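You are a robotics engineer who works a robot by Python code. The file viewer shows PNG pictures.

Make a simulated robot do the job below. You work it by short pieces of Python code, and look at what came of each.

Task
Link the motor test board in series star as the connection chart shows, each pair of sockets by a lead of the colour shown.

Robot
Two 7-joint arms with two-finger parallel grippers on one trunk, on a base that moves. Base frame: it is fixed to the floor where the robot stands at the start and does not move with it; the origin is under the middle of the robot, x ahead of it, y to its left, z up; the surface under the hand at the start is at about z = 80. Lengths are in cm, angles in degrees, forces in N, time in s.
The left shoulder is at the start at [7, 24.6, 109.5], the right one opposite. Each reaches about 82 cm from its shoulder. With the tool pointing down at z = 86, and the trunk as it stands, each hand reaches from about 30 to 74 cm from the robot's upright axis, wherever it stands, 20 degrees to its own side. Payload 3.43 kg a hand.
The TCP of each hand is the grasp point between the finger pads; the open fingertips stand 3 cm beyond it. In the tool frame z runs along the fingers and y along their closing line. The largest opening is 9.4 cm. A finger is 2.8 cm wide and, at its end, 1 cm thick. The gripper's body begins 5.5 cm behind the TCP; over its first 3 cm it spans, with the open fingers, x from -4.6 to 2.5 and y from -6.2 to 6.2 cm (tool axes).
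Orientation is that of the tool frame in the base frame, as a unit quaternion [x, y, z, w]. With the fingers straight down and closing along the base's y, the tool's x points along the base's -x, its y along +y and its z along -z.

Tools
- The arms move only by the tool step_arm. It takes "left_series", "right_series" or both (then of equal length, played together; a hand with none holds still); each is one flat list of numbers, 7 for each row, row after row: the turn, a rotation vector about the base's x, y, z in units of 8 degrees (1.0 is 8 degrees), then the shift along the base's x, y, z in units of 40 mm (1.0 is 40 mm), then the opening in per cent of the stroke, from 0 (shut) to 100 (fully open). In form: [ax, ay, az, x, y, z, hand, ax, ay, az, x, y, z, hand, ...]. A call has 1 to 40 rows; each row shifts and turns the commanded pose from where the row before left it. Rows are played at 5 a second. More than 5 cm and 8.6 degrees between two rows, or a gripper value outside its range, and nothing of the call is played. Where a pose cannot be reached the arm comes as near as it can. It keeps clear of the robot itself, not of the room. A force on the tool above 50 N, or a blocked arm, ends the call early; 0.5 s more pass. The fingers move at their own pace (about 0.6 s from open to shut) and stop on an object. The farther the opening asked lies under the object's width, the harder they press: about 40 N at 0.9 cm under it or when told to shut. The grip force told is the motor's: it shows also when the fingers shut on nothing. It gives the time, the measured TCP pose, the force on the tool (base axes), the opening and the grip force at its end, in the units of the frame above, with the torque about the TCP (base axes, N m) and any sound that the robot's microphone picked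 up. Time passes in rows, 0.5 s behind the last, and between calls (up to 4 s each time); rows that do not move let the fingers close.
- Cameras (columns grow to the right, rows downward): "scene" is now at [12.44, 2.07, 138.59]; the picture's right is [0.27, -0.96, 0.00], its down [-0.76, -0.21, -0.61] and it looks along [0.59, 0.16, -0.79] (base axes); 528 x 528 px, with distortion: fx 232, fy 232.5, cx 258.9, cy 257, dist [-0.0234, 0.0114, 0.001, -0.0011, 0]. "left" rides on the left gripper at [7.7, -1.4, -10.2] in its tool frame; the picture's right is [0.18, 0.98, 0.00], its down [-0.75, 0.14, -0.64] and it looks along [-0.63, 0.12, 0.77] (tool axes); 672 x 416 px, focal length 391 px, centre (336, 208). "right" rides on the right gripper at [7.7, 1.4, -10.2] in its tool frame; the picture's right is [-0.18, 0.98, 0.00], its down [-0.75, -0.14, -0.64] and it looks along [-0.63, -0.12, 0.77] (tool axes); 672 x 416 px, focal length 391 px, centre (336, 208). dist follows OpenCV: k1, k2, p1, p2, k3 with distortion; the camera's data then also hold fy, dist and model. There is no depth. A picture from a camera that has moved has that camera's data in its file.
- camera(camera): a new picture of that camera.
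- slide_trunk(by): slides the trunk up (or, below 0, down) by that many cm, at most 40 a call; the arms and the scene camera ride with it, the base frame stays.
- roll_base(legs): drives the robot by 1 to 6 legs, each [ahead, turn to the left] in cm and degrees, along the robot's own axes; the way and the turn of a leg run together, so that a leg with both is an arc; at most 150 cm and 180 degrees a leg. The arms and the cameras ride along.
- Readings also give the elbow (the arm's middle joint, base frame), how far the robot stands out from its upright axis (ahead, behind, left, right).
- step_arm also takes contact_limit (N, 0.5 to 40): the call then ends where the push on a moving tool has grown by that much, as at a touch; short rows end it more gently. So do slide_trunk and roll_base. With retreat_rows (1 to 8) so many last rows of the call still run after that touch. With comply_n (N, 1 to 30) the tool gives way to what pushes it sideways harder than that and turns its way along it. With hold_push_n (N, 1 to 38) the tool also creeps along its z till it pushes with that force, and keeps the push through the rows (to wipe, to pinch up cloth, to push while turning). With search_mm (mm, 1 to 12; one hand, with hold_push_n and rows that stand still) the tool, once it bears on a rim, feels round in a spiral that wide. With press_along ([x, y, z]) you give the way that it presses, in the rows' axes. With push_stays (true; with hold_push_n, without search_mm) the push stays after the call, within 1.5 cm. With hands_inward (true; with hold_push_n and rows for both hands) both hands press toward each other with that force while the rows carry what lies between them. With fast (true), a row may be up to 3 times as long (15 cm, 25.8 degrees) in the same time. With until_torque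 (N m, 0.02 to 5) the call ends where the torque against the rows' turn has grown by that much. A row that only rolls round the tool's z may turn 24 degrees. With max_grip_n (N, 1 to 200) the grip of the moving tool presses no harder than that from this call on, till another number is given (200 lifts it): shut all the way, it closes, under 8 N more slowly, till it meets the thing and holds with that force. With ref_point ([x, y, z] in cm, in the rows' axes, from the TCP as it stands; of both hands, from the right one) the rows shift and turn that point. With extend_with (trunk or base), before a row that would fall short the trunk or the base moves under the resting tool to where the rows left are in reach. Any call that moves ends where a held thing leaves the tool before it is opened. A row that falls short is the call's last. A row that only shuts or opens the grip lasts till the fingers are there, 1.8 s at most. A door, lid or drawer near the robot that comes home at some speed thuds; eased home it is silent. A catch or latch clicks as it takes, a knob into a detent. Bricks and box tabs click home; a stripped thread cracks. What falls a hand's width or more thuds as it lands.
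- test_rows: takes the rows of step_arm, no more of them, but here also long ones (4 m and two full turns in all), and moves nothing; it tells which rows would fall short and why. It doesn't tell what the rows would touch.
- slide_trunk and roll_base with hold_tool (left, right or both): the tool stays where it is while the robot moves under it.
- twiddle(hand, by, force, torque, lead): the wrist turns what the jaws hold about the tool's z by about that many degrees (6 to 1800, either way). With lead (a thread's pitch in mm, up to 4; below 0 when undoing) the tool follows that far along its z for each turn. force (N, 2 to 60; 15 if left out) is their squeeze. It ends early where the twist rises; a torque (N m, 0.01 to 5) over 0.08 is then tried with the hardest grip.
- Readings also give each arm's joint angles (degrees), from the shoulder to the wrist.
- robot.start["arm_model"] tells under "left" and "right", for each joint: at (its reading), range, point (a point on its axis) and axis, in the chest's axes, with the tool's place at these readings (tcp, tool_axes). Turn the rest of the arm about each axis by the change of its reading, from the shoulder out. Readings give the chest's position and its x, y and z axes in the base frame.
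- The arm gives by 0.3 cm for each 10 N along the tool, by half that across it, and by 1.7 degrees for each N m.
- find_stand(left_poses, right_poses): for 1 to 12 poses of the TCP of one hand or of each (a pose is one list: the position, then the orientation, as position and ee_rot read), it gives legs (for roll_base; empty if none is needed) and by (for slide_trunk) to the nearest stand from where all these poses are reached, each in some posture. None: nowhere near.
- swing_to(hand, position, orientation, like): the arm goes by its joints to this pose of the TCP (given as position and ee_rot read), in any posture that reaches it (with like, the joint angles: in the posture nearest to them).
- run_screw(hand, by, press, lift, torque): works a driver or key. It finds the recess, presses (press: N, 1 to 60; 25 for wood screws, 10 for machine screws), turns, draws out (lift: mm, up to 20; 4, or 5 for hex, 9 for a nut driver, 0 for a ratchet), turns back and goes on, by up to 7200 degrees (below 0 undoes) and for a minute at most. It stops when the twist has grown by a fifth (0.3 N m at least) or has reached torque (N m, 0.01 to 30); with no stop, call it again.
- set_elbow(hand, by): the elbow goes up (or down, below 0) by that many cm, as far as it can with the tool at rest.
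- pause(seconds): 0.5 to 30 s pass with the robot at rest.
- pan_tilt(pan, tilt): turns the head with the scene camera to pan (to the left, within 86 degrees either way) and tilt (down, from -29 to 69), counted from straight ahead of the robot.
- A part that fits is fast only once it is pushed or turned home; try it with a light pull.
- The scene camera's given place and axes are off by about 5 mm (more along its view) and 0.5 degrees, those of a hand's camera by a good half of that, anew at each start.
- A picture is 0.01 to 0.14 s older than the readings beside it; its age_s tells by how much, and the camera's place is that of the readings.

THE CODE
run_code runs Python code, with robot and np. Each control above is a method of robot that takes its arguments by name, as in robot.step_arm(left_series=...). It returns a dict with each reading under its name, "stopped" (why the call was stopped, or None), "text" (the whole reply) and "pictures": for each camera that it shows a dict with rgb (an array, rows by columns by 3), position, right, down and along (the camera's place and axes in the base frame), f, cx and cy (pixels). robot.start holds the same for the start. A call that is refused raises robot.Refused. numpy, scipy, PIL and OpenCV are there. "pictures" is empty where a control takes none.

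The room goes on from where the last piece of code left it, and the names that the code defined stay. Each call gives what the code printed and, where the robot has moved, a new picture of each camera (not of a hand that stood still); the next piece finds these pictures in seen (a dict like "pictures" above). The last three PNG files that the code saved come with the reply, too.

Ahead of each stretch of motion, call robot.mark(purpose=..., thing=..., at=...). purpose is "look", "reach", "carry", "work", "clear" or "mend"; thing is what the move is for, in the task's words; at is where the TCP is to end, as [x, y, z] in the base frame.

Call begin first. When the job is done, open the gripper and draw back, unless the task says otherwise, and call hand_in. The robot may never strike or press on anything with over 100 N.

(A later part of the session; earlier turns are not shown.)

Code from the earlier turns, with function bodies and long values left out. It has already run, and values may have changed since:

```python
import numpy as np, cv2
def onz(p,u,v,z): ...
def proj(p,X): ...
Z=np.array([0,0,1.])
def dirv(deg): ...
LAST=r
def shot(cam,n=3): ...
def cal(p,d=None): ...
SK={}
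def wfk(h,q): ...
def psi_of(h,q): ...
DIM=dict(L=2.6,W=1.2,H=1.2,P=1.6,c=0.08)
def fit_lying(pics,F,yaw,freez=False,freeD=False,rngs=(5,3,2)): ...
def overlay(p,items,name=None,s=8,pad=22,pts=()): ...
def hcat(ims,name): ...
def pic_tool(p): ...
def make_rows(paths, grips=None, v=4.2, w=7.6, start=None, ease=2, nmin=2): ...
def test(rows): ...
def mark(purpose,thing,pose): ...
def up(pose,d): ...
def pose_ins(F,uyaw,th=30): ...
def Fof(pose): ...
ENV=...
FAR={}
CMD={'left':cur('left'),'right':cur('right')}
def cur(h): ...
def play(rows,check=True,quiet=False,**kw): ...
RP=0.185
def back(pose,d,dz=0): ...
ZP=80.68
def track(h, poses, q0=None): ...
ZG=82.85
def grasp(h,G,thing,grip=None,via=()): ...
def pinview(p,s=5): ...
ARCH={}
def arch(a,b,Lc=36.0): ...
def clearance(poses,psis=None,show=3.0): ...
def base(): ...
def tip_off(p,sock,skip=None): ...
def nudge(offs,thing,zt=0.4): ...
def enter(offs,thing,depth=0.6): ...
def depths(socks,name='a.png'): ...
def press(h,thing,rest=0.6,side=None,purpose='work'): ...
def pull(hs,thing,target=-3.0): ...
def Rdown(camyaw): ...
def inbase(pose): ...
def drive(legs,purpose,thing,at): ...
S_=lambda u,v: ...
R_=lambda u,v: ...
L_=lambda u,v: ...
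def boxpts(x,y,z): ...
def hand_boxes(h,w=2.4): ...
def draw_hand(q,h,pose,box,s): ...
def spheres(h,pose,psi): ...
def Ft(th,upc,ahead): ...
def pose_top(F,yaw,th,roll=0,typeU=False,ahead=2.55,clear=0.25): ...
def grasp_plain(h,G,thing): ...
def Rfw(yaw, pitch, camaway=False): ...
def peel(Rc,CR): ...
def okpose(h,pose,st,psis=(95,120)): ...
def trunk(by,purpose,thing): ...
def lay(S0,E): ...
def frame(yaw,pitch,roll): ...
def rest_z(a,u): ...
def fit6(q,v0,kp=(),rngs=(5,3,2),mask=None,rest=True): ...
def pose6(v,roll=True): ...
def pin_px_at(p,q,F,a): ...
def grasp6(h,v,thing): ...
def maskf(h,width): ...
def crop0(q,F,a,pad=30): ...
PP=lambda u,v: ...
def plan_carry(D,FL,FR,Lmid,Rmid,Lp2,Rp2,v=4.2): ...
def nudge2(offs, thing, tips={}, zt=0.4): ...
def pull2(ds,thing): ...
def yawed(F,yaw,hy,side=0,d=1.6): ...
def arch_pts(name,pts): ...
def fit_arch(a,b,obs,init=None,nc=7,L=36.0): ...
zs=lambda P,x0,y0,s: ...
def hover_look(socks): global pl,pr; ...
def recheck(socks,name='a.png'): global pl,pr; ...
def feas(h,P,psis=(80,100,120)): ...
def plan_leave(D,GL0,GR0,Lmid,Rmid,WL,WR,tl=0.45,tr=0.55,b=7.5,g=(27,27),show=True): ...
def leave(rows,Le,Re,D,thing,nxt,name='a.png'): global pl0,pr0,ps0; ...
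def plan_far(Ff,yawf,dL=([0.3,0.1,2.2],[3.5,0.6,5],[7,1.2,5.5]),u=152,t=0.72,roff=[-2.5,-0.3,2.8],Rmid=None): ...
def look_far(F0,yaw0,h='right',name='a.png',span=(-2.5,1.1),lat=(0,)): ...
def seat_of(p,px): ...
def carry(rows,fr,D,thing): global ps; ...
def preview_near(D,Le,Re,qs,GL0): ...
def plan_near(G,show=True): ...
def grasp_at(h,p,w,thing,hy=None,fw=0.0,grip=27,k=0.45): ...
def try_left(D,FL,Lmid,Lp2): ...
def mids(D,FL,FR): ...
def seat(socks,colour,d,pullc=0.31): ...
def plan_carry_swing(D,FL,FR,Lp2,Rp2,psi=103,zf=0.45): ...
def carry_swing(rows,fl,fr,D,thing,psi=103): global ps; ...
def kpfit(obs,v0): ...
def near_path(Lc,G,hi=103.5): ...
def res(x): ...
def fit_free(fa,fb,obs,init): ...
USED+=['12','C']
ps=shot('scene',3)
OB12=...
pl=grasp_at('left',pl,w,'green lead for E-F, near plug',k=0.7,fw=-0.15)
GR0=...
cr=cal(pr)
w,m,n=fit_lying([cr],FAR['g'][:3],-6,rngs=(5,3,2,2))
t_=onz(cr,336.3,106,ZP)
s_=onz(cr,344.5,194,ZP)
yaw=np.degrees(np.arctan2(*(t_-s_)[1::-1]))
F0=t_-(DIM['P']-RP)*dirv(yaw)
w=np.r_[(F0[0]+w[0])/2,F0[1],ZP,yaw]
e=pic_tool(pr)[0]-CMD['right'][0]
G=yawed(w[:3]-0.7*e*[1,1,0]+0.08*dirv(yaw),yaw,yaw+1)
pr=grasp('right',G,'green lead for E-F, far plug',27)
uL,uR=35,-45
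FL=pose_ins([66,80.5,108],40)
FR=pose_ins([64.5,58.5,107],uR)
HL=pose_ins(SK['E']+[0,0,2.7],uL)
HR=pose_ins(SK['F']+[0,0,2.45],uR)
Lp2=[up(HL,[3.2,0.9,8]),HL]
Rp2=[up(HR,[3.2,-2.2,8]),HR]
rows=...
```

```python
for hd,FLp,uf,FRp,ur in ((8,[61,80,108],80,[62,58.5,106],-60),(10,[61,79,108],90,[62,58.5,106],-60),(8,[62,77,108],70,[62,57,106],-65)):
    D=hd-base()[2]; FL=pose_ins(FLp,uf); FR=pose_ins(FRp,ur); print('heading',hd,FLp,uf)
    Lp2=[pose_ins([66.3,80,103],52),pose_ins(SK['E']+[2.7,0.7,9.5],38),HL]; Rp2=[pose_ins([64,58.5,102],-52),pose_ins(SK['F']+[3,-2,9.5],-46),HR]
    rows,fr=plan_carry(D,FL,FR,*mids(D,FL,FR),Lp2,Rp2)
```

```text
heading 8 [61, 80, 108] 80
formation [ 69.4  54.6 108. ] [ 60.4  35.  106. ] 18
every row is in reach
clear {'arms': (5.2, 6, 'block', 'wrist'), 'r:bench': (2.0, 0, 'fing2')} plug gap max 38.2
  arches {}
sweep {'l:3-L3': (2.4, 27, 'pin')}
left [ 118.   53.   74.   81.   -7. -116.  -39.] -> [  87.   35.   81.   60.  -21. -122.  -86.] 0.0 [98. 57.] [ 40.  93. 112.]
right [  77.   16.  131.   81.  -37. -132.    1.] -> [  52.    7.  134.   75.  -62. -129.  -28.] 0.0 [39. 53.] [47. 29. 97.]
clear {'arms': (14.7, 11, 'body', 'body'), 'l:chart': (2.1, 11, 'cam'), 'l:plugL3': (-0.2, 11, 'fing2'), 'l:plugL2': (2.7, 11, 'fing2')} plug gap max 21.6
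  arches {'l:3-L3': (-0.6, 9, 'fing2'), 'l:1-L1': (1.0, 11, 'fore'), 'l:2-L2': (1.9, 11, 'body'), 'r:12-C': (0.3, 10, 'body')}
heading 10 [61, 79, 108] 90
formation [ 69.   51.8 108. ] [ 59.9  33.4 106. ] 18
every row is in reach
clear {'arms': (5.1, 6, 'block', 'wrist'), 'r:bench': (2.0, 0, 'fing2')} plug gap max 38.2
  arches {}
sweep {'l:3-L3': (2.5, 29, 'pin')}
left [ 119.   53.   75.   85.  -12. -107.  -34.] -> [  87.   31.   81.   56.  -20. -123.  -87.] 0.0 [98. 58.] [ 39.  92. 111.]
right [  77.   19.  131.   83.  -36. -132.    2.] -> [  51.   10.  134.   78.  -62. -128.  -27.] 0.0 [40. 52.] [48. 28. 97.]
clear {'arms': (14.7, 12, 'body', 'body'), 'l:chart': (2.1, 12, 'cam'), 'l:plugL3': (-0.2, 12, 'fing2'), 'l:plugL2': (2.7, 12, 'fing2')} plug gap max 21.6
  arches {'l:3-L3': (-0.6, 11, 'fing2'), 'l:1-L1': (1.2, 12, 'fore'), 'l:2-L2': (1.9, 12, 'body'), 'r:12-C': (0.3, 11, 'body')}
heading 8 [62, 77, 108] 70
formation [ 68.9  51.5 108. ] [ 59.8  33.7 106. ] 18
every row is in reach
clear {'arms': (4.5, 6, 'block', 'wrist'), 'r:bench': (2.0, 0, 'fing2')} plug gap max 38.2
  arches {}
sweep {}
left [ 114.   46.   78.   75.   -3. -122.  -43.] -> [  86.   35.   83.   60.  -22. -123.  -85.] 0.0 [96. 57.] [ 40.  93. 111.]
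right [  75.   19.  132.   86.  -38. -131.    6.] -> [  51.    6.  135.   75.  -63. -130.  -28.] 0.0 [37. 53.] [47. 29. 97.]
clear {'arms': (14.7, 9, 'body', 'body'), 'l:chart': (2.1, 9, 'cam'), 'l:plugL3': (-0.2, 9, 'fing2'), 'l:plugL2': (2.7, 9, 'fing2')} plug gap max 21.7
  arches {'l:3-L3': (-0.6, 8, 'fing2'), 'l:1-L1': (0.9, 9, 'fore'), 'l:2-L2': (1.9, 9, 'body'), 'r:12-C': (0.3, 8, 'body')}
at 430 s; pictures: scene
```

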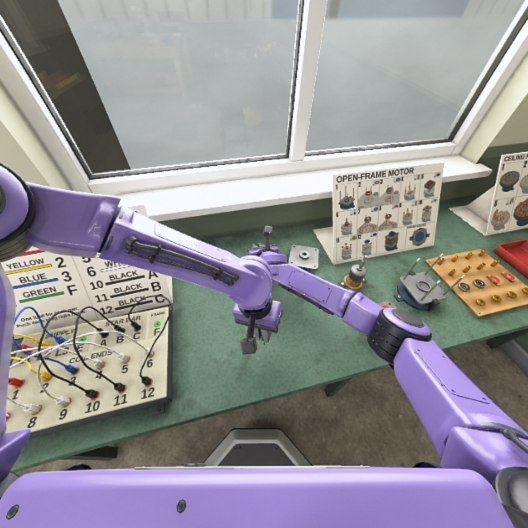

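```python
D=7.5-base()[2]; FL=pose_ins([61.5,79,108.5],78); FR=pose_ins([62,58.5,106],-58)
rows,fr=plan_carry(D,FL,FR,*mids(D,FL,FR),Lp2,Rp2)
thing='green lead to sockets E and F'
r=carry(rows,fr,D,thing)
```

```text
formation [ 69.3  54.  108.5] [ 60.6  35.4 106. ] 17
every row is in reach
clear {'arms': (5.1, 5, 'block', 'wrist'), 'r:bench': (2.0, 0, 'fing2')} plug gap max 38.2
  arches {}
sweep {}
left [ 118.   52.   75.   79.   -5. -117.  -39.] -> [  87.   36.   81.   61.  -21. -122.  -86.] 0.0 [97. 57.] [ 40.  93. 111.]
right [  78.   15.  130.   79.  -35. -133.   -1.] -> [  53.    6.  133.   74.  -62. -128.  -29.] 0.0 [40. 53.] [47. 28. 97.]
clear {'arms': (14.7, 10, 'body', 'body'), 'l:chart': (2.1, 10, 'cam'), 'l:plugL3': (-0.2, 10, 'fing2'), 'l:plugL2': (2.7, 10, 'fing2')} plug gap max 21.6
  arches {'l:3-L3': (-0.6, 9, 'fing2'), 'l:1-L1': (1.0, 10, 'fore'), 'l:2-L2': (1.9, 10, 'body'), 'r:12-C': (0.3, 9, 'body')}
t 433.4 stopped None | {}
  left [70.69, 55.85, 112.31] F [-0.3, -0.1, 0.5] w 1.07 g 40.6 q [117.7, 52.2, 74.8, 79.6, -6.1, -116.3, -40.0] psi,L [96. 52.]
  right [60.69, 33.22, 109.6] F [0.1, 0.2, 0.2] w 1.08 g 39.8 q [83.6, 19.1, 120.6, 79.3, -33.9, -123.4, -8.3] psi,L [64. 52.]
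   off cmd [-0.    0.17  0.19] [-0.11 -0.22  0.14]
   off cmd [-0.08 -0.07 -0.02] [-0.47  0.04  0.09]
turn None [12.74 49.7   8.1 ] {'left': array([ 0.02,  0.27, -0.04]), 'right': array([0.03, 0.12, 0.02])}
at 436 s; pictures: scene, right, left, b.png
```

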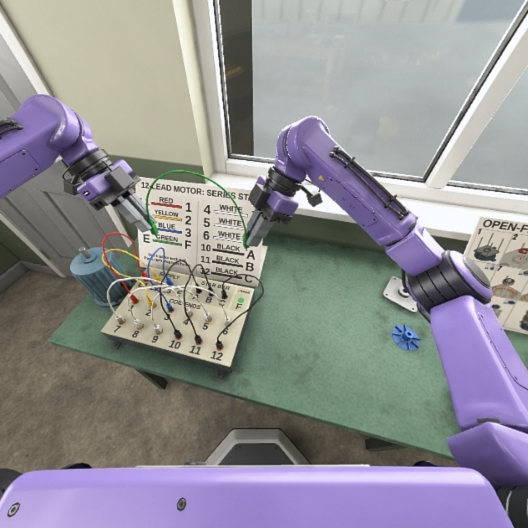

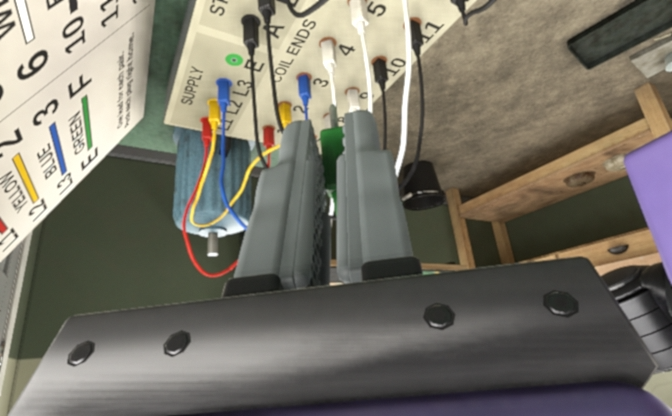

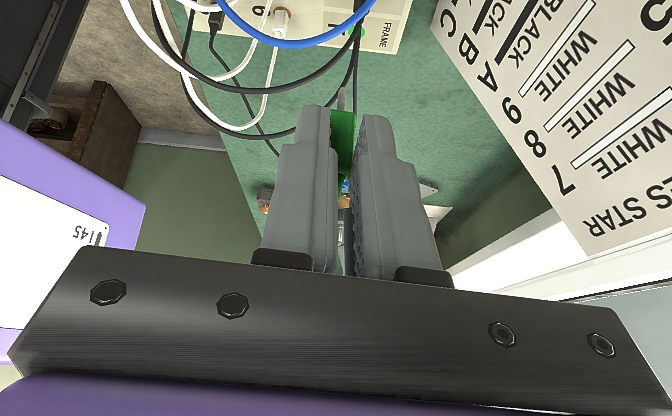

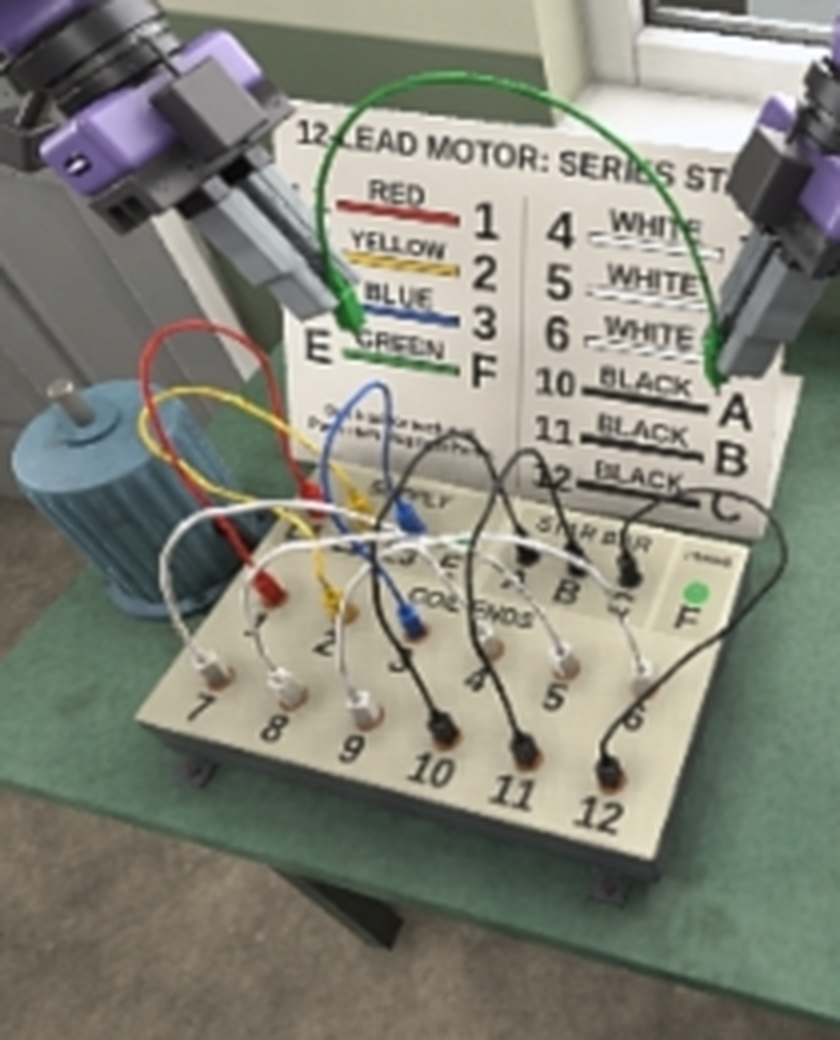

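```python
cs=cal(ps); pl=shot('left',2); pr=shot('right',2); cl=cal(pl); cr=cal(pr); c=proj(cs,[55,77,98])[0].astype(int); x0,y0=c[0]-100,max(c[1]-130,0)
C=fit_arch('12','C',OB12+[(cs,zs([(604,745),(625,715),(670,672),(730,630),(775,585),(786,548),(765,505),(720,490),(675,490),(640,502),(625,525)],x0,y0,4)),(cl,[(212,40),(228,68),(250,105),(262,135),(278,153)]),(cr,[(290,5),(303,15),(322,2)])])
fit_arch('3','L3',[(cs,zs([(395,600),(355,565),(328,520),(325,470),(345,420),(375,385),(388,420),(390,470)],x0,y0,4)),(cr,[(223,110),(222,160),(228,200),(243,225),(304,110)]),(cl,[(222,3),(245,28),(285,44),(330,35),(368,5)])])
cc,Rb,hs=ENV['chart']; cor=np.array([cc+Rb@(hs*[a,b,0]) for a,b in ((1,1),(1,-1),(-1,-1),(-1,1))]); ims=[]
for q,p_ in ((cl,pl),(cr,pr)):
    I=cv2.resize(p_['rgb'],None,fx=1.2,fy=1.2,interpolation=cv2.INTER_CUBIC)
    for i in range(4):
        P=np.linspace(cor[i],cor[(i+1)%4],40); ok=((P-q['position'])@q['along'])>2
        for x,y in proj(q,P[ok]): cv2.circle(I,(int(x*1.2),int(y*1.2)),2,(255,0,255),-1)
    ims.append(I)
hcat(ims,'a.png')
rows,p2=make_rows({'left':Lp2+[up(HL,[0,0,-2.4])],'right':Rp2+[up(HR,[0,0,-2.4])]}); print(test(rows))
_,p2=make_rows({'left':Lp2+[up(HL,[0,0,-2.4])],'right':Rp2+[up(HR,[0,0,-2.4])]},v=1.5,w=4); clearance(p2)
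for h in p2:
    T=track(h,p2[h]); print(h,T[-1][0].round(0),np.round(psi_of(h,T[-1][0])),max(psi_of(h,t[0])[1] for t in T),min(t[0][5] for t in T))
```

```text
12 C res 0.4 len 36.4
[[46.5, 63.8, 88.8], [48.0, 62.6, 91.6], [49.8, 60.2, 93.7], [51.2, 57.6, 96.0], [53.4, 55.3, 97.5], [56.9, 54.6, 97.6], [59.8, 56.8, 97.7], [60.9, 60.2, 96.9], [61.2, 63.4, 95.0], [61.1, 65.5, 92.2]]
3 L3 res 0.26 len 36.7
[[54.6, 79.8, 88.8], [54.3, 80.5, 92.4], [54.1, 81.2, 96.0], [54.2, 81.0, 99.7], [55.5, 80.1, 103.0], [58.7, 79.5, 104.4], [61.8, 80.0, 102.6], [62.9, 81.0, 99.3], [63.1, 82.2, 95.8], [63.1, 83.1, 92.2]]
every row is in reach
clear {'arms': (14.7, 21, 'body', 'body'), 'l:plugL3': (-0.3, 21, 'fing2'), 'l:chart': (2.1, 21, 'cam'), 'l:plugL2': (2.7, 21, 'fing2')} plug gap max 21.6
  arches {'l:3-L3': (-0.9, 18, 'fing2'), 'l:1-L1': (0.9, 21, 'fore'), 'l:2-L2': (1.9, 21, 'body'), 'r:12-C': (0.4, 19, 'body')}
left [  87.   35.   81.   60.  -21. -121.  -87.] [98. 57.] 59.68729366306111 -139.8568501862856
right [  60.   13.  121.   75.  -58. -115.  -35.] [54. 53.] 54.05649614506054 -125.81560512101804
at 436 s; pictures: scene, a.png
```

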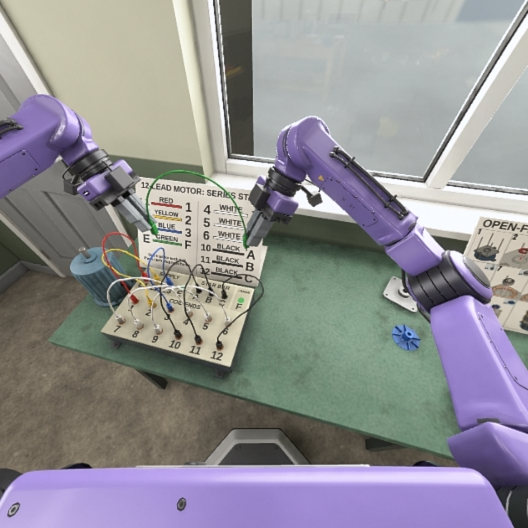

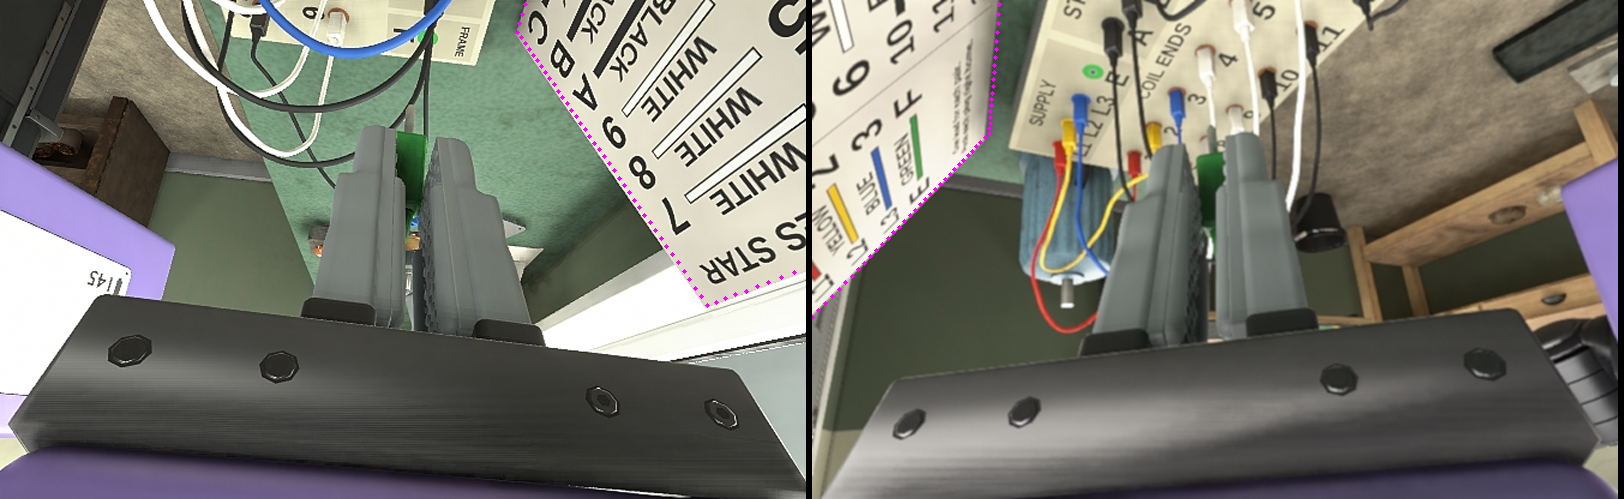

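```python
uL=33; HL=pose_ins(SK['E']+[0,0,2.7],uL); Lp2=[pose_ins([66,79.7,103],52),pose_ins(SK['E']+[2.8,0.4,9.5],37),HL]
P={h:p_[:-1]+[up(p_[-1],[0.15*np.cos(np.radians(u_)),0.15*np.sin(np.radians(u_)),0.8])] for h,p_,u_ in (('left',Lp2,uL),('right',Rp2,uR))}
rows,poses=make_rows(P,v=3.2)
for h,u_ in (('left',uL),('right',uR)):
    rows[h]=np.vstack([rows[h],[np.r_[0,0,0,-(0.15*dirv(u_)+0.8*Z)*k/4,0] for k in (.5,.3,.2)]])
clearance(poses)
mark('carry',thing,HR); r=play(rows)
O=hover_look({'left':'E','right':'F'})
```

```text
clear {'arms': (14.7, 11, 'body', 'body'), 'l:plugL3': (2.4, 11, 'finger')} plug gap max 21.3
  arches {'l:3-L3': (-0.8, 11, 'fing2'), 'r:12-C': (0.5, 11, 'body')}
t 438.9 stopped None | {}
  left [64.12, 80.7, 91.6] F [0.5, 0.9, 0.1] w 1.07 g 39.6 q [90.2, 34.8, 79.2, 60.6, -17.9, -124.5, -85.6] psi,L [99. 57.]
  right [61.97, 59.6, 91.32] F [-0.1, -0.2, -0.3] w 1.08 g 40.1 q [62.6, 13.5, 119.8, 76.0, -54.5, -116.3, -32.4] psi,L [56. 53.]
   off cmd [-0.08  0.19  0.1 ] [-0.   -0.01  0.2 ]
   off cmd [0.01 0.02 0.07] [-0.22 -0.06  0.24]
left E rings ['E', 'F'] e [ 0.    0.16  0.05 -0.09  0.01 -0.01] px [342.   91.5] 10.2 tip-socket [-0.09  0.1   0.98] axis [-0.    -0.001 -1.   ]
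right F rings ['E', 'F'] e [ 0.17  0.06 -0.03 -0.11  0.05 -0.01] px [332.4 108.8] 9.0 tip-socket [-0.18  0.12  1.16] axis [-0.004  0.003 -1.   ]
at 439 s; pictures: scene, right, left, a.png
```

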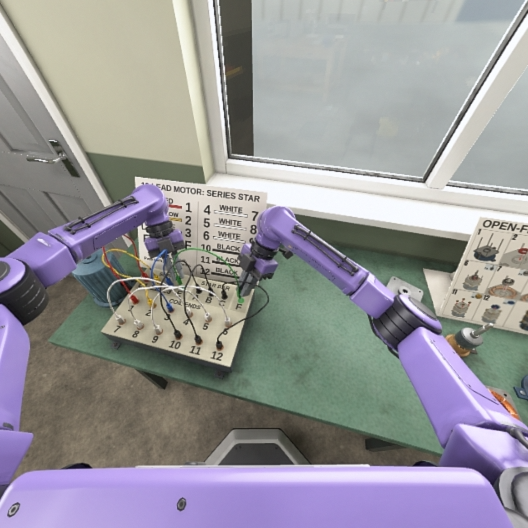

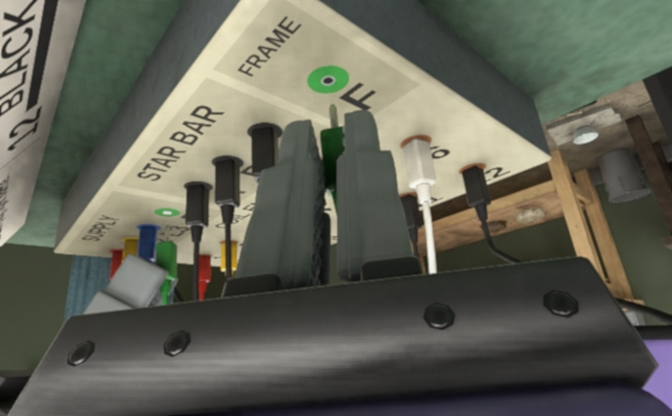

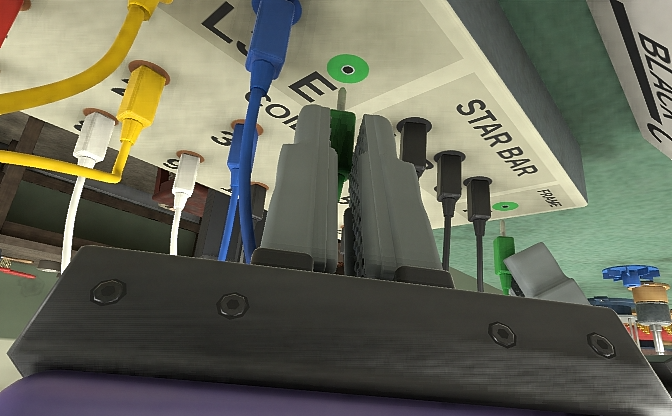

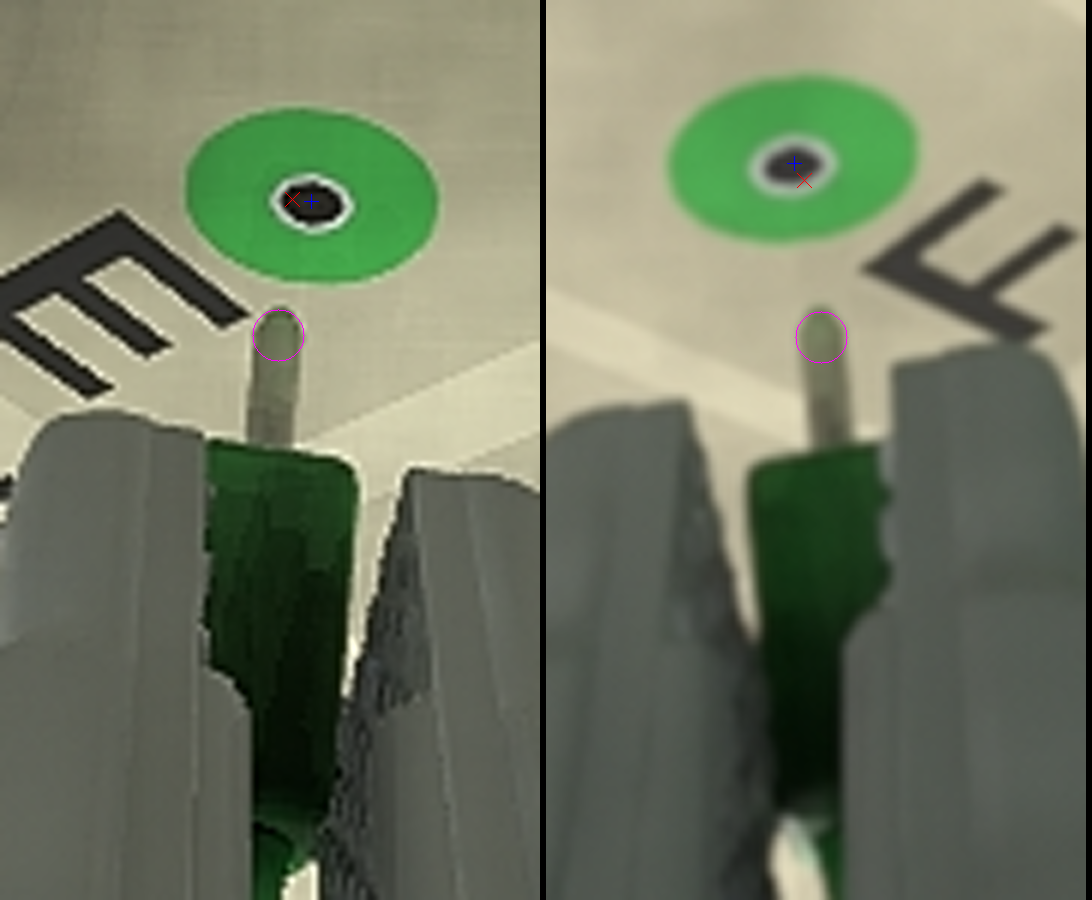

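```python
bias={'left':0.03*dirv(uL),'right':-0.08*dirv(uR)}
r=nudge2({h:(o-bias[h])*[.8,.8,1] for h,o in O.items()},thing,zt=0.42)
O=recheck({'left':'E','right':'F'}); print(LAST['left_contact_force'],LAST['right_contact_force'])
```

```text
left E [-0.01  0.1   0.35] ['E', 'F']
right F [-0.1   0.01  0.42] ['E', 'F']
[-0.7, 0.5, 0.1] [-1.0, -0.6, -0.4]
at 440 s; pictures: scene, right, left, a.png
```

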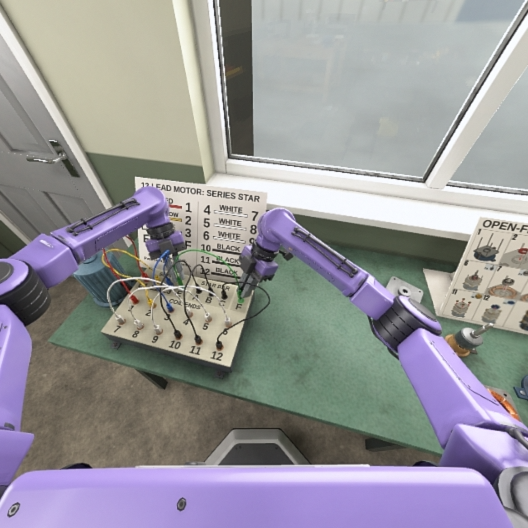

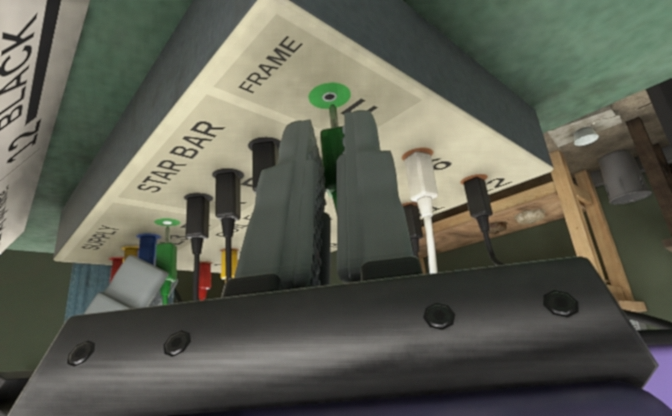

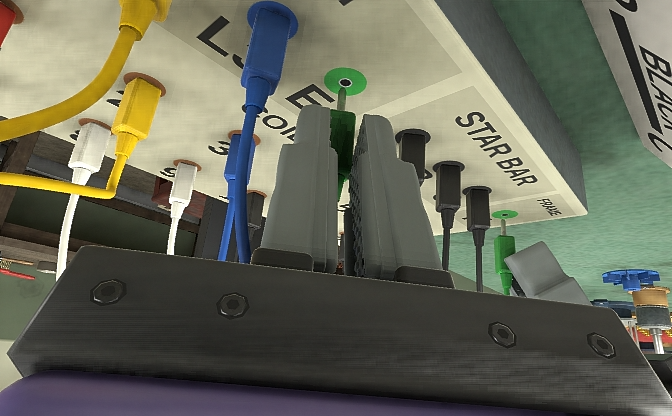

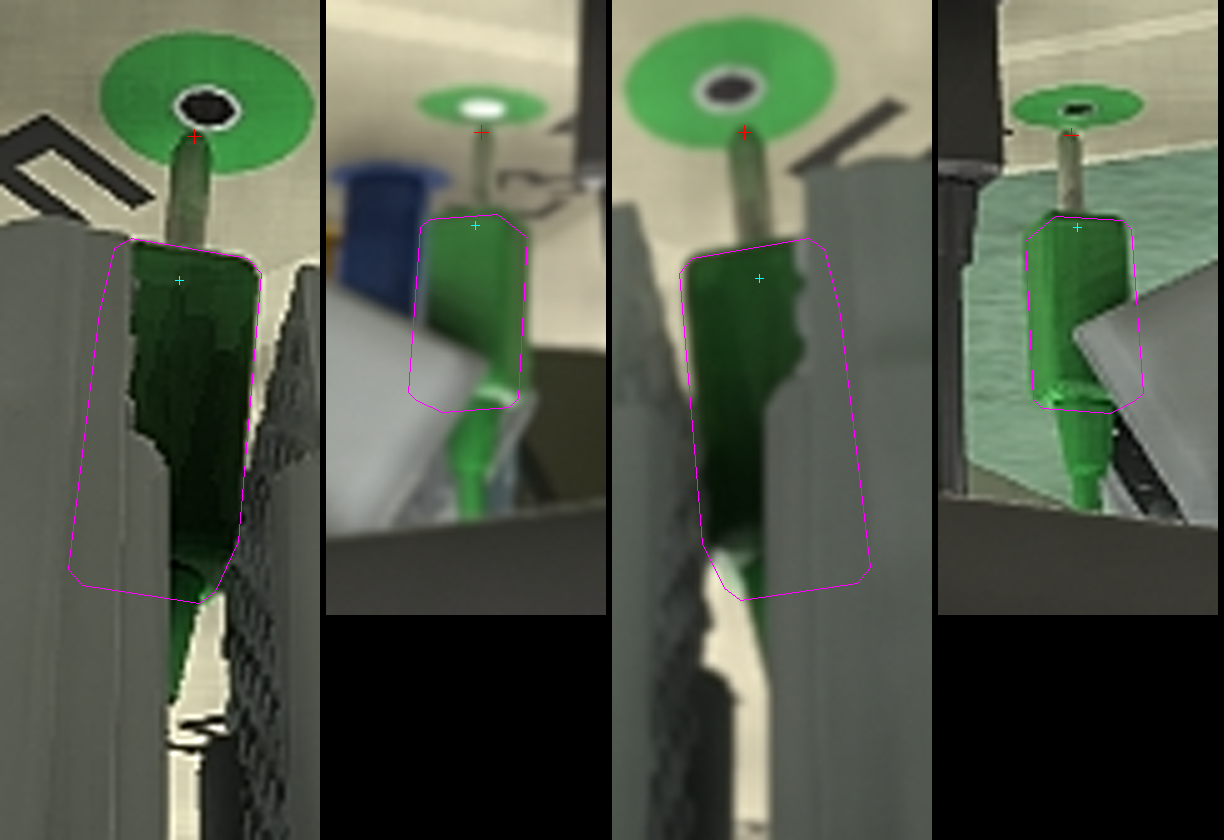

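```python
O={'left':np.array([-0.02,0.08,0.34]),'right':np.array([-0.09,0.01,0.41])}
r=enter(O,'green lead into sockets E and F')
d=depths({'left':'E','right':'F'})
```

```text
t 441.9 stopped stopped in row 6 (left hand): the force on the tool changed by as much as was asked; the commanded pose now lies on the row's line, as far along as the tool got | {}
  left [64.25, 80.65, 90.34] F [-1.0, -0.8, -0.6] w 1.06 g 40.3 q [89.1, 34.2, 79.0, 59.6, -19.2, -123.0, -87.2] psi,L [99. 57.]
  right [62.11, 59.53, 89.85] F [-0.5, -0.5, -1.4] w 1.08 g 40.1 q [61.6, 13.5, 119.3, 75.0, -56.0, -114.9, -34.6] psi,L [56. 53.]
   off cmd [0. 0. 0.] [0. 0. 0.]
   off cmd [0. 0. 0.] [0. 0. 0.]
left E tip-socket [ 0.1   0.13 -0.17] ['F']
right F tip-socket [ 0.06  0.02 -0.25] ['E']
at 442 s; pictures: scene, right, left, a.png
```

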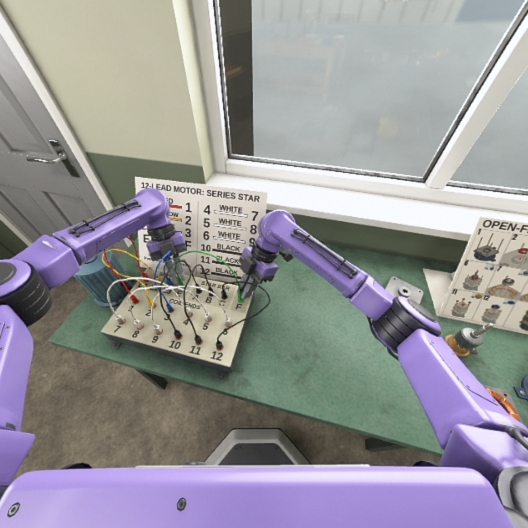

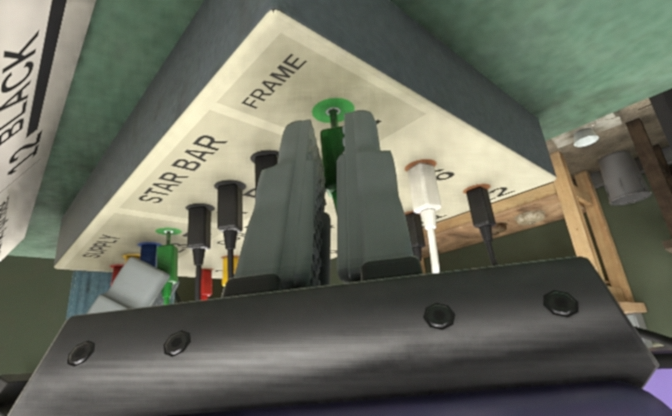

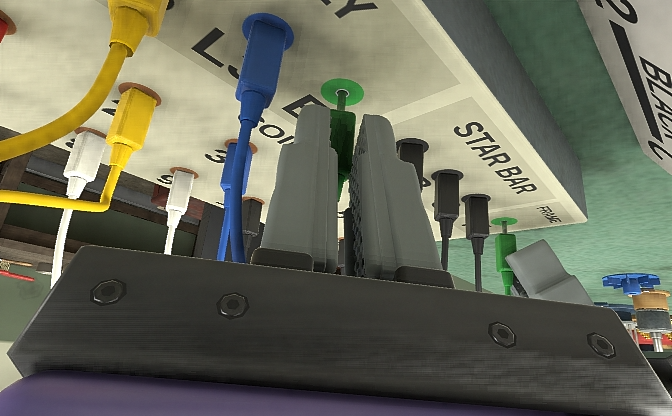

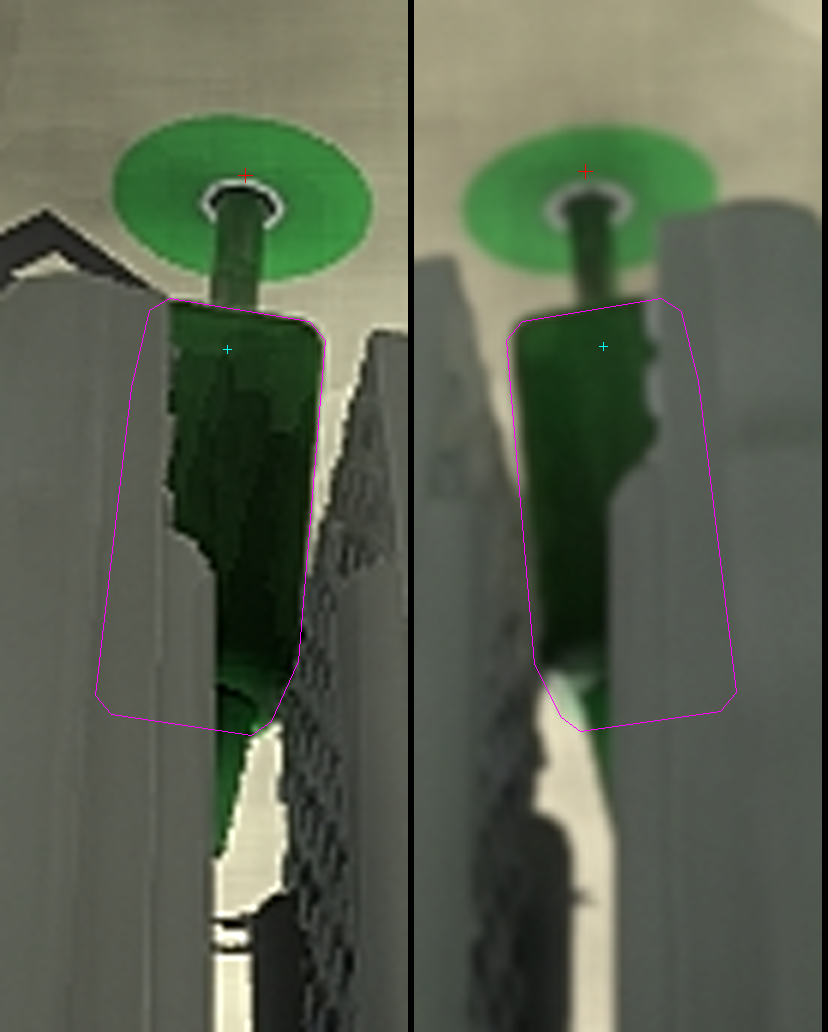

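```python
pl=shot('left',5); pr=shot('right',5)
def crop(p,x,y,w,h,s): return cv2.resize(np.ascontiguousarray(p['rgb'][y-h:y+h,x-w:x+w]),None,fx=s,fy=s,interpolation=cv2.INTER_CUBIC)
hcat([crop(pl,342,98,26,24,8),crop(pr,168,238,16,16,12),crop(pr,332,115,26,24,8),crop(pl,504,226,16,16,12)],'a.png')
F_=np.mean([robot.camera(camera='left')['left_contact_force'] for i in range(6)],0) if 'left_contact_force' in pl['r'] else None; print(F_)
```

```text
None
at 442 s; pictures: a.png
```

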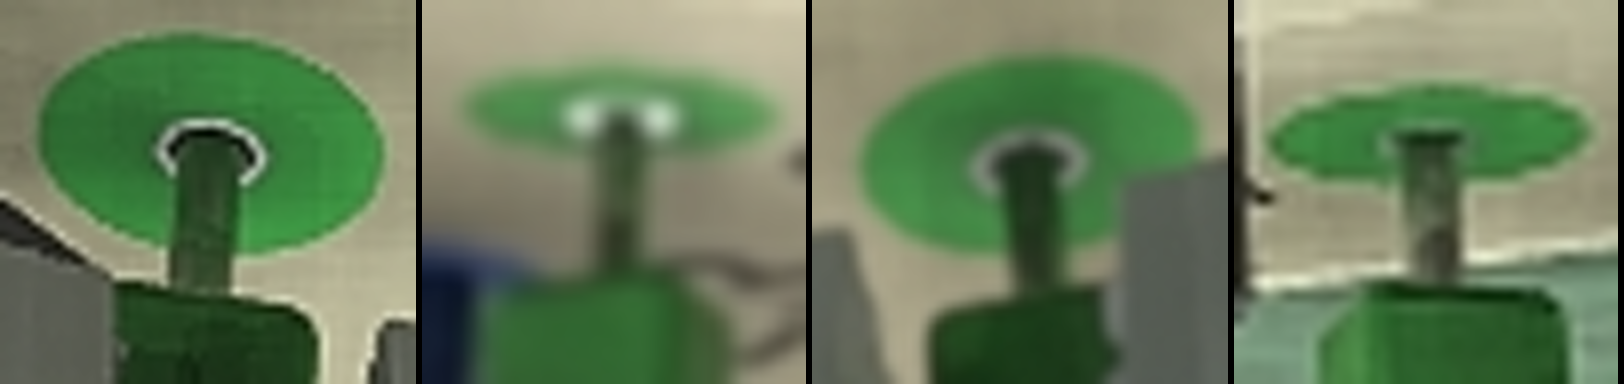

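```python
d={'left':np.array([0,0,-0.25]),'right':np.array([0,0,-0.35])}
d=seat({'left':'E','right':'F'},'green',d,pullc=0.29)
```

```text
t 444.6 stopped stopped in row 11 (left hand): the force on the tool changed by as much as was asked; the commanded pose now lies on the row's line, as far along as the tool got | {'heard': 'snap'}
  left [64.36, 80.65, 89.26] F [-1.4, 2.1, 3.5] w 1.06 g 40.3 q [88.0, 33.4, 78.4, 58.0, -19.5, -122.0, -89.1] psi,L [100.  57.]
   off cmd [0. 0. 0.] [0. 0. 0.]
t 447.1 stopped stopped in row 10 (right hand): the force on the tool changed by as much as was asked; the commanded pose now lies on the row's line, as far along as the tool got | {'heard': 'snap'}
  right [62.19, 59.53, 88.69] F [1.7, -3.1, 2.3] w 1.08 g 39.7 q [61.3, 13.8, 118.1, 74.5, -57.2, -112.7, -36.5] psi,L [57. 53.]
   off cmd [0. 0. 0.] [0. 0. 0.]
left E tip-socket [ 0.07  0.15 -1.44] []
right F tip-socket [ 0.16  0.09 -1.35] []
t 448.0 stopped None | {}
  left [64.35, 80.64, 89.28] F [-2.6, -0.7, -6.9] w 1.06 g 40.3 q [88.3, 33.9, 78.2, 59.0, -19.9, -121.5, -88.9] psi,L [100.  57.]
  right [62.18, 59.56, 88.71] F [0.1, -2.4, -6.5] w 1.08 g 39.8 q [61.5, 14.0, 117.7, 75.1, -57.1, -112.7, -35.9] psi,L [57. 53.]
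   off cmd [-0.01 -0.01 -0.29] [ 0.35 -0.01 -0.08]
   off cmd [-0.01  0.03 -0.29] [-0.57 -0.15  0.01]
left E tip-socket [ 0.1   0.08 -1.34] ['F']
right F tip-socket [ 0.23 -0.05 -1.52] []
at 448 s; pictures: scene, right, left, a.png
```

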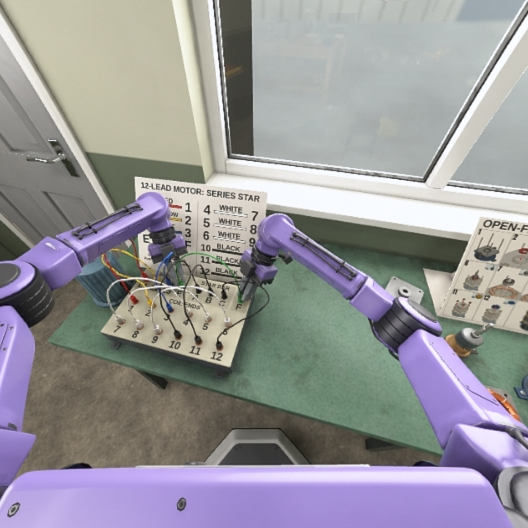

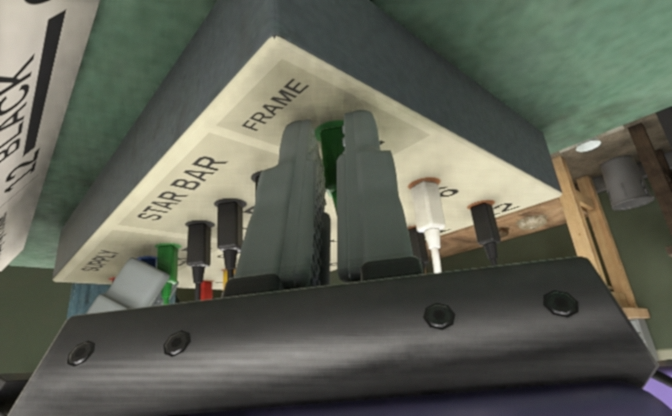

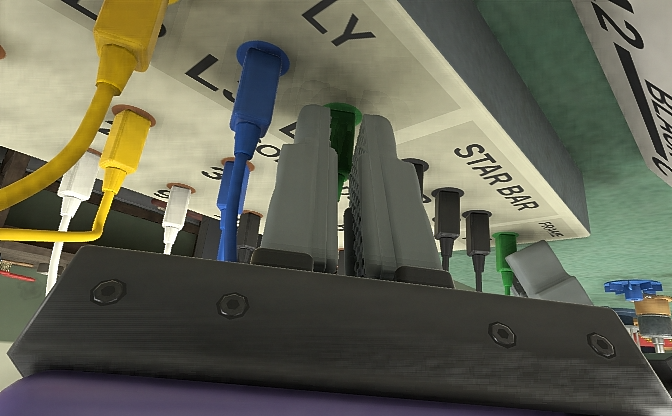

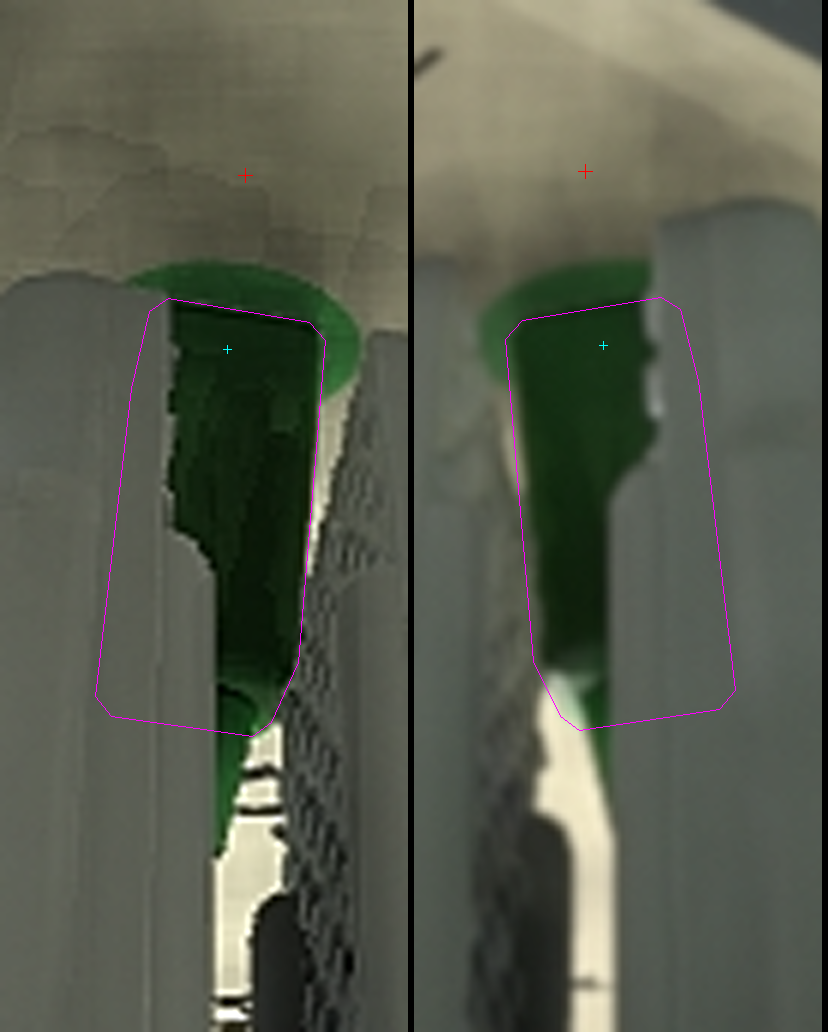

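```python
USED+=['E','F']; ARCH['E-F']=arch('E','F')
Lc,Rc=cur('left'),cur('right')
Lp=[back(Lc,8.5),pose_ins([66.5,82,102.5],48),pose_ins([61,85,110.5],78),pose_ins([52,90,113],100)]
Rp=[back(Rc,8.5),pose_ins([64,53.5,99],-52),pose_ins([61,47,104],-62),pose_ins([56,41,106],-70)]
rows,poses=make_rows({'left':Lp,'right':Rp},{'left':[20,22,70,100],'right':[24,30,70,100]},v=3.6)
for h,g in (('left',20),('right',24)):
    rows[h][:,6]=np.maximum(rows[h][:,6],g); rows[h][:4,6]=g; rows[h]=np.vstack([[[0,0,0,0,0,0,g]],rows[h]])
print(len(rows['left']),test(rows)); clearance(poses)
for i,P in enumerate(poses['left']): print(Fof(P).round(1),round(rows['left'][i,6]),Fof(poses['right'][i]).round(1),round(rows['right'][i,6]))
for h in poses:
    T=track(h,poses[h]); print(h,T[-1][0].round(0),np.round(psi_of(h,T[-1][0])),wfk(h,T[-1][0])[2][3].round(0),max(psi_of(h,t[0])[1] for t in T))
```

```text
15 every row is in reach
clear {'arms': (14.7, 0, 'body', 'body'), 'l:chart': (1.6, 2, 'cam'), 'l:plugL2': (2.7, 0, 'fing2'), 'l:plugL3': (0.2, 0, 'fing2')} plug gap max 49.7
  arches {'l:1-L1': (1.3, 0, 'fore'), 'l:3-L3': (-0.4, 0, 'fing2'), 'l:E-F': (0.1, 0, 'tip'), 'r:12-C': (0.6, 0, 'block'), 'r:E-F': (0.5, 1, 'tip')}
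[62.5 79.4 86. ] 20 [60.7 61.1 85.4] 24
[63.3 79.9 87. ] 20 [61.3 60.7 86.5] 24
[64.7 80.9 89.1] 20 [62.4 59.8 88.9] 24
[66.  81.7 92.3] 20 [63.5 58.5 91.9] 24
[66.3 81.9 95.9] 20 [63.8 56.9 94.7] 24
[66.4 81.9 99.5] 21 [63.9 55.2 97.1] 28
[ 66.5  82.  102.8] 22 [64.  53.3 99.2] 30
[ 65.8  82.4 105.4] 30 [ 63.6  51.6 100.8] 38
[ 64.4  83.2 107.6] 44 [ 62.9  50.  102.1] 49
[ 62.7  84.1 109.3] 59 [ 61.9  48.5 103.2] 60
[ 60.8  85.1 110.6] 71 [ 60.9  46.8 104.1] 71
[ 58.3  86.5 111.7] 82 [ 59.5  44.8 104.9] 81
[ 55.4  88.1 112.5] 91 [ 57.9  43.  105.5] 91
[ 53.1  89.4 112.9] 97 [ 56.6  41.7 105.9] 97
[ 52.  90. 113.] 100 [ 56.  41. 106.] 100
left [ 137.   78.   68.   95.   -5. -126.  -17.] [82. 47.] [ 19. 104. 119.] 60.95140301836817
right [  76.   60.  128.  114.  -25. -117.   -4.] [71. 39.] [ 43.   5. 111.] 53.95308916532105
at 448 s; pictures: scene
```

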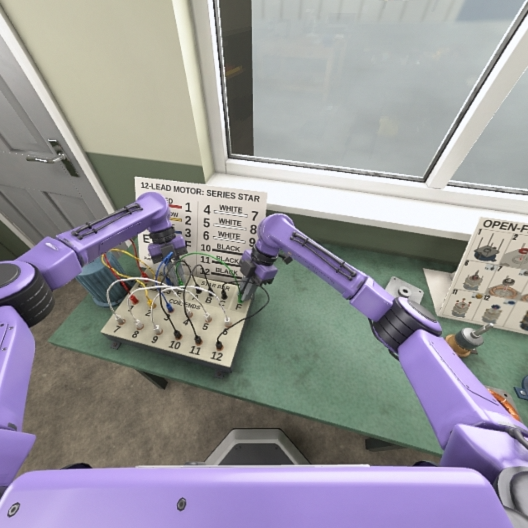

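```python
mark('clear','green lead E-F',Rp[-1])
r=play(rows)
print(r['text'] if isinstance(r,dict) else r)
```

```text
t 452.6 stopped None | {}
  left [51.86, 92.07, 116.86] F [0.5, -0.2, -0.6] w 9.18 g 0.0 q [137.6, 77.0, 67.4, 94.3, -5.2, -125.4, -17.6] psi,L [82. 47.]
  right [56.57, 39.01, 109.64] F [-0.8, -0.2, -0.5] w 9.39 g 0.1 q [79.4, 61.4, 123.5, 114.9, -24.7, -113.8, -6.1] psi,L [74. 39.]
   off cmd [ 0.24 -0.07  0.24] [0.28 0.14 0.14]
   off cmd [-0.17  0.05  0.02] [-0.04  0.03 -0.  ]
time: 452.6
left_position: [51.86, 92.07, 116.86]
left_ee_rot: [0.62, 0.741, -0.165, 0.196]
left_contact_force: [0.5, -0.2, -0.6]
left_torque: [0.0, 0.02, 0.0]
left_width: 9.18
left_finger_force: 0.0
left_joint angles: [137.6, 77.0, 67.4, 94.3, -5.2, -125.4, -17.6]
left_elbow: [19.67, 103.44, 119.74]
right_position: [56.57, 39.01, 109.64]
right_ee_rot: [0.791, -0.554, -0.212, -0.148]
right_contact_force: [-0.8, -0.2, -0.5]
right_torque: [0.06, 0.01, 0.0]
right_width: 9.39
right_finger_force: 0.1
right_joint angles: [79.4, 61.4, 123.5, 114.9, -24.7, -113.8, -6.1]
right_elbow: [42.34, 4.71, 112.35]
left joints allow a turn about the tool's z of: [160.0, -200.0]
right joints allow a turn about the tool's z of: [240.0, -180.0]
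trunk travel left (down, up): [-71.6, 12.4]
robot x, y, heading: [12.74, 49.7, 8.1]
stands out: [50.5, 27.2, 58.5, 56.5]
chest position: [12.78, 49.98, 113.66]
chest axes: [[0.9906, 0.1369, -0.0003], [-0.1369, 0.9906, 0.0001], [0.0003, -0.0001, 1.0]]
head pan, tilt: [-0.1, 47.9]
at 453 s; pictures: scene, right, left
```

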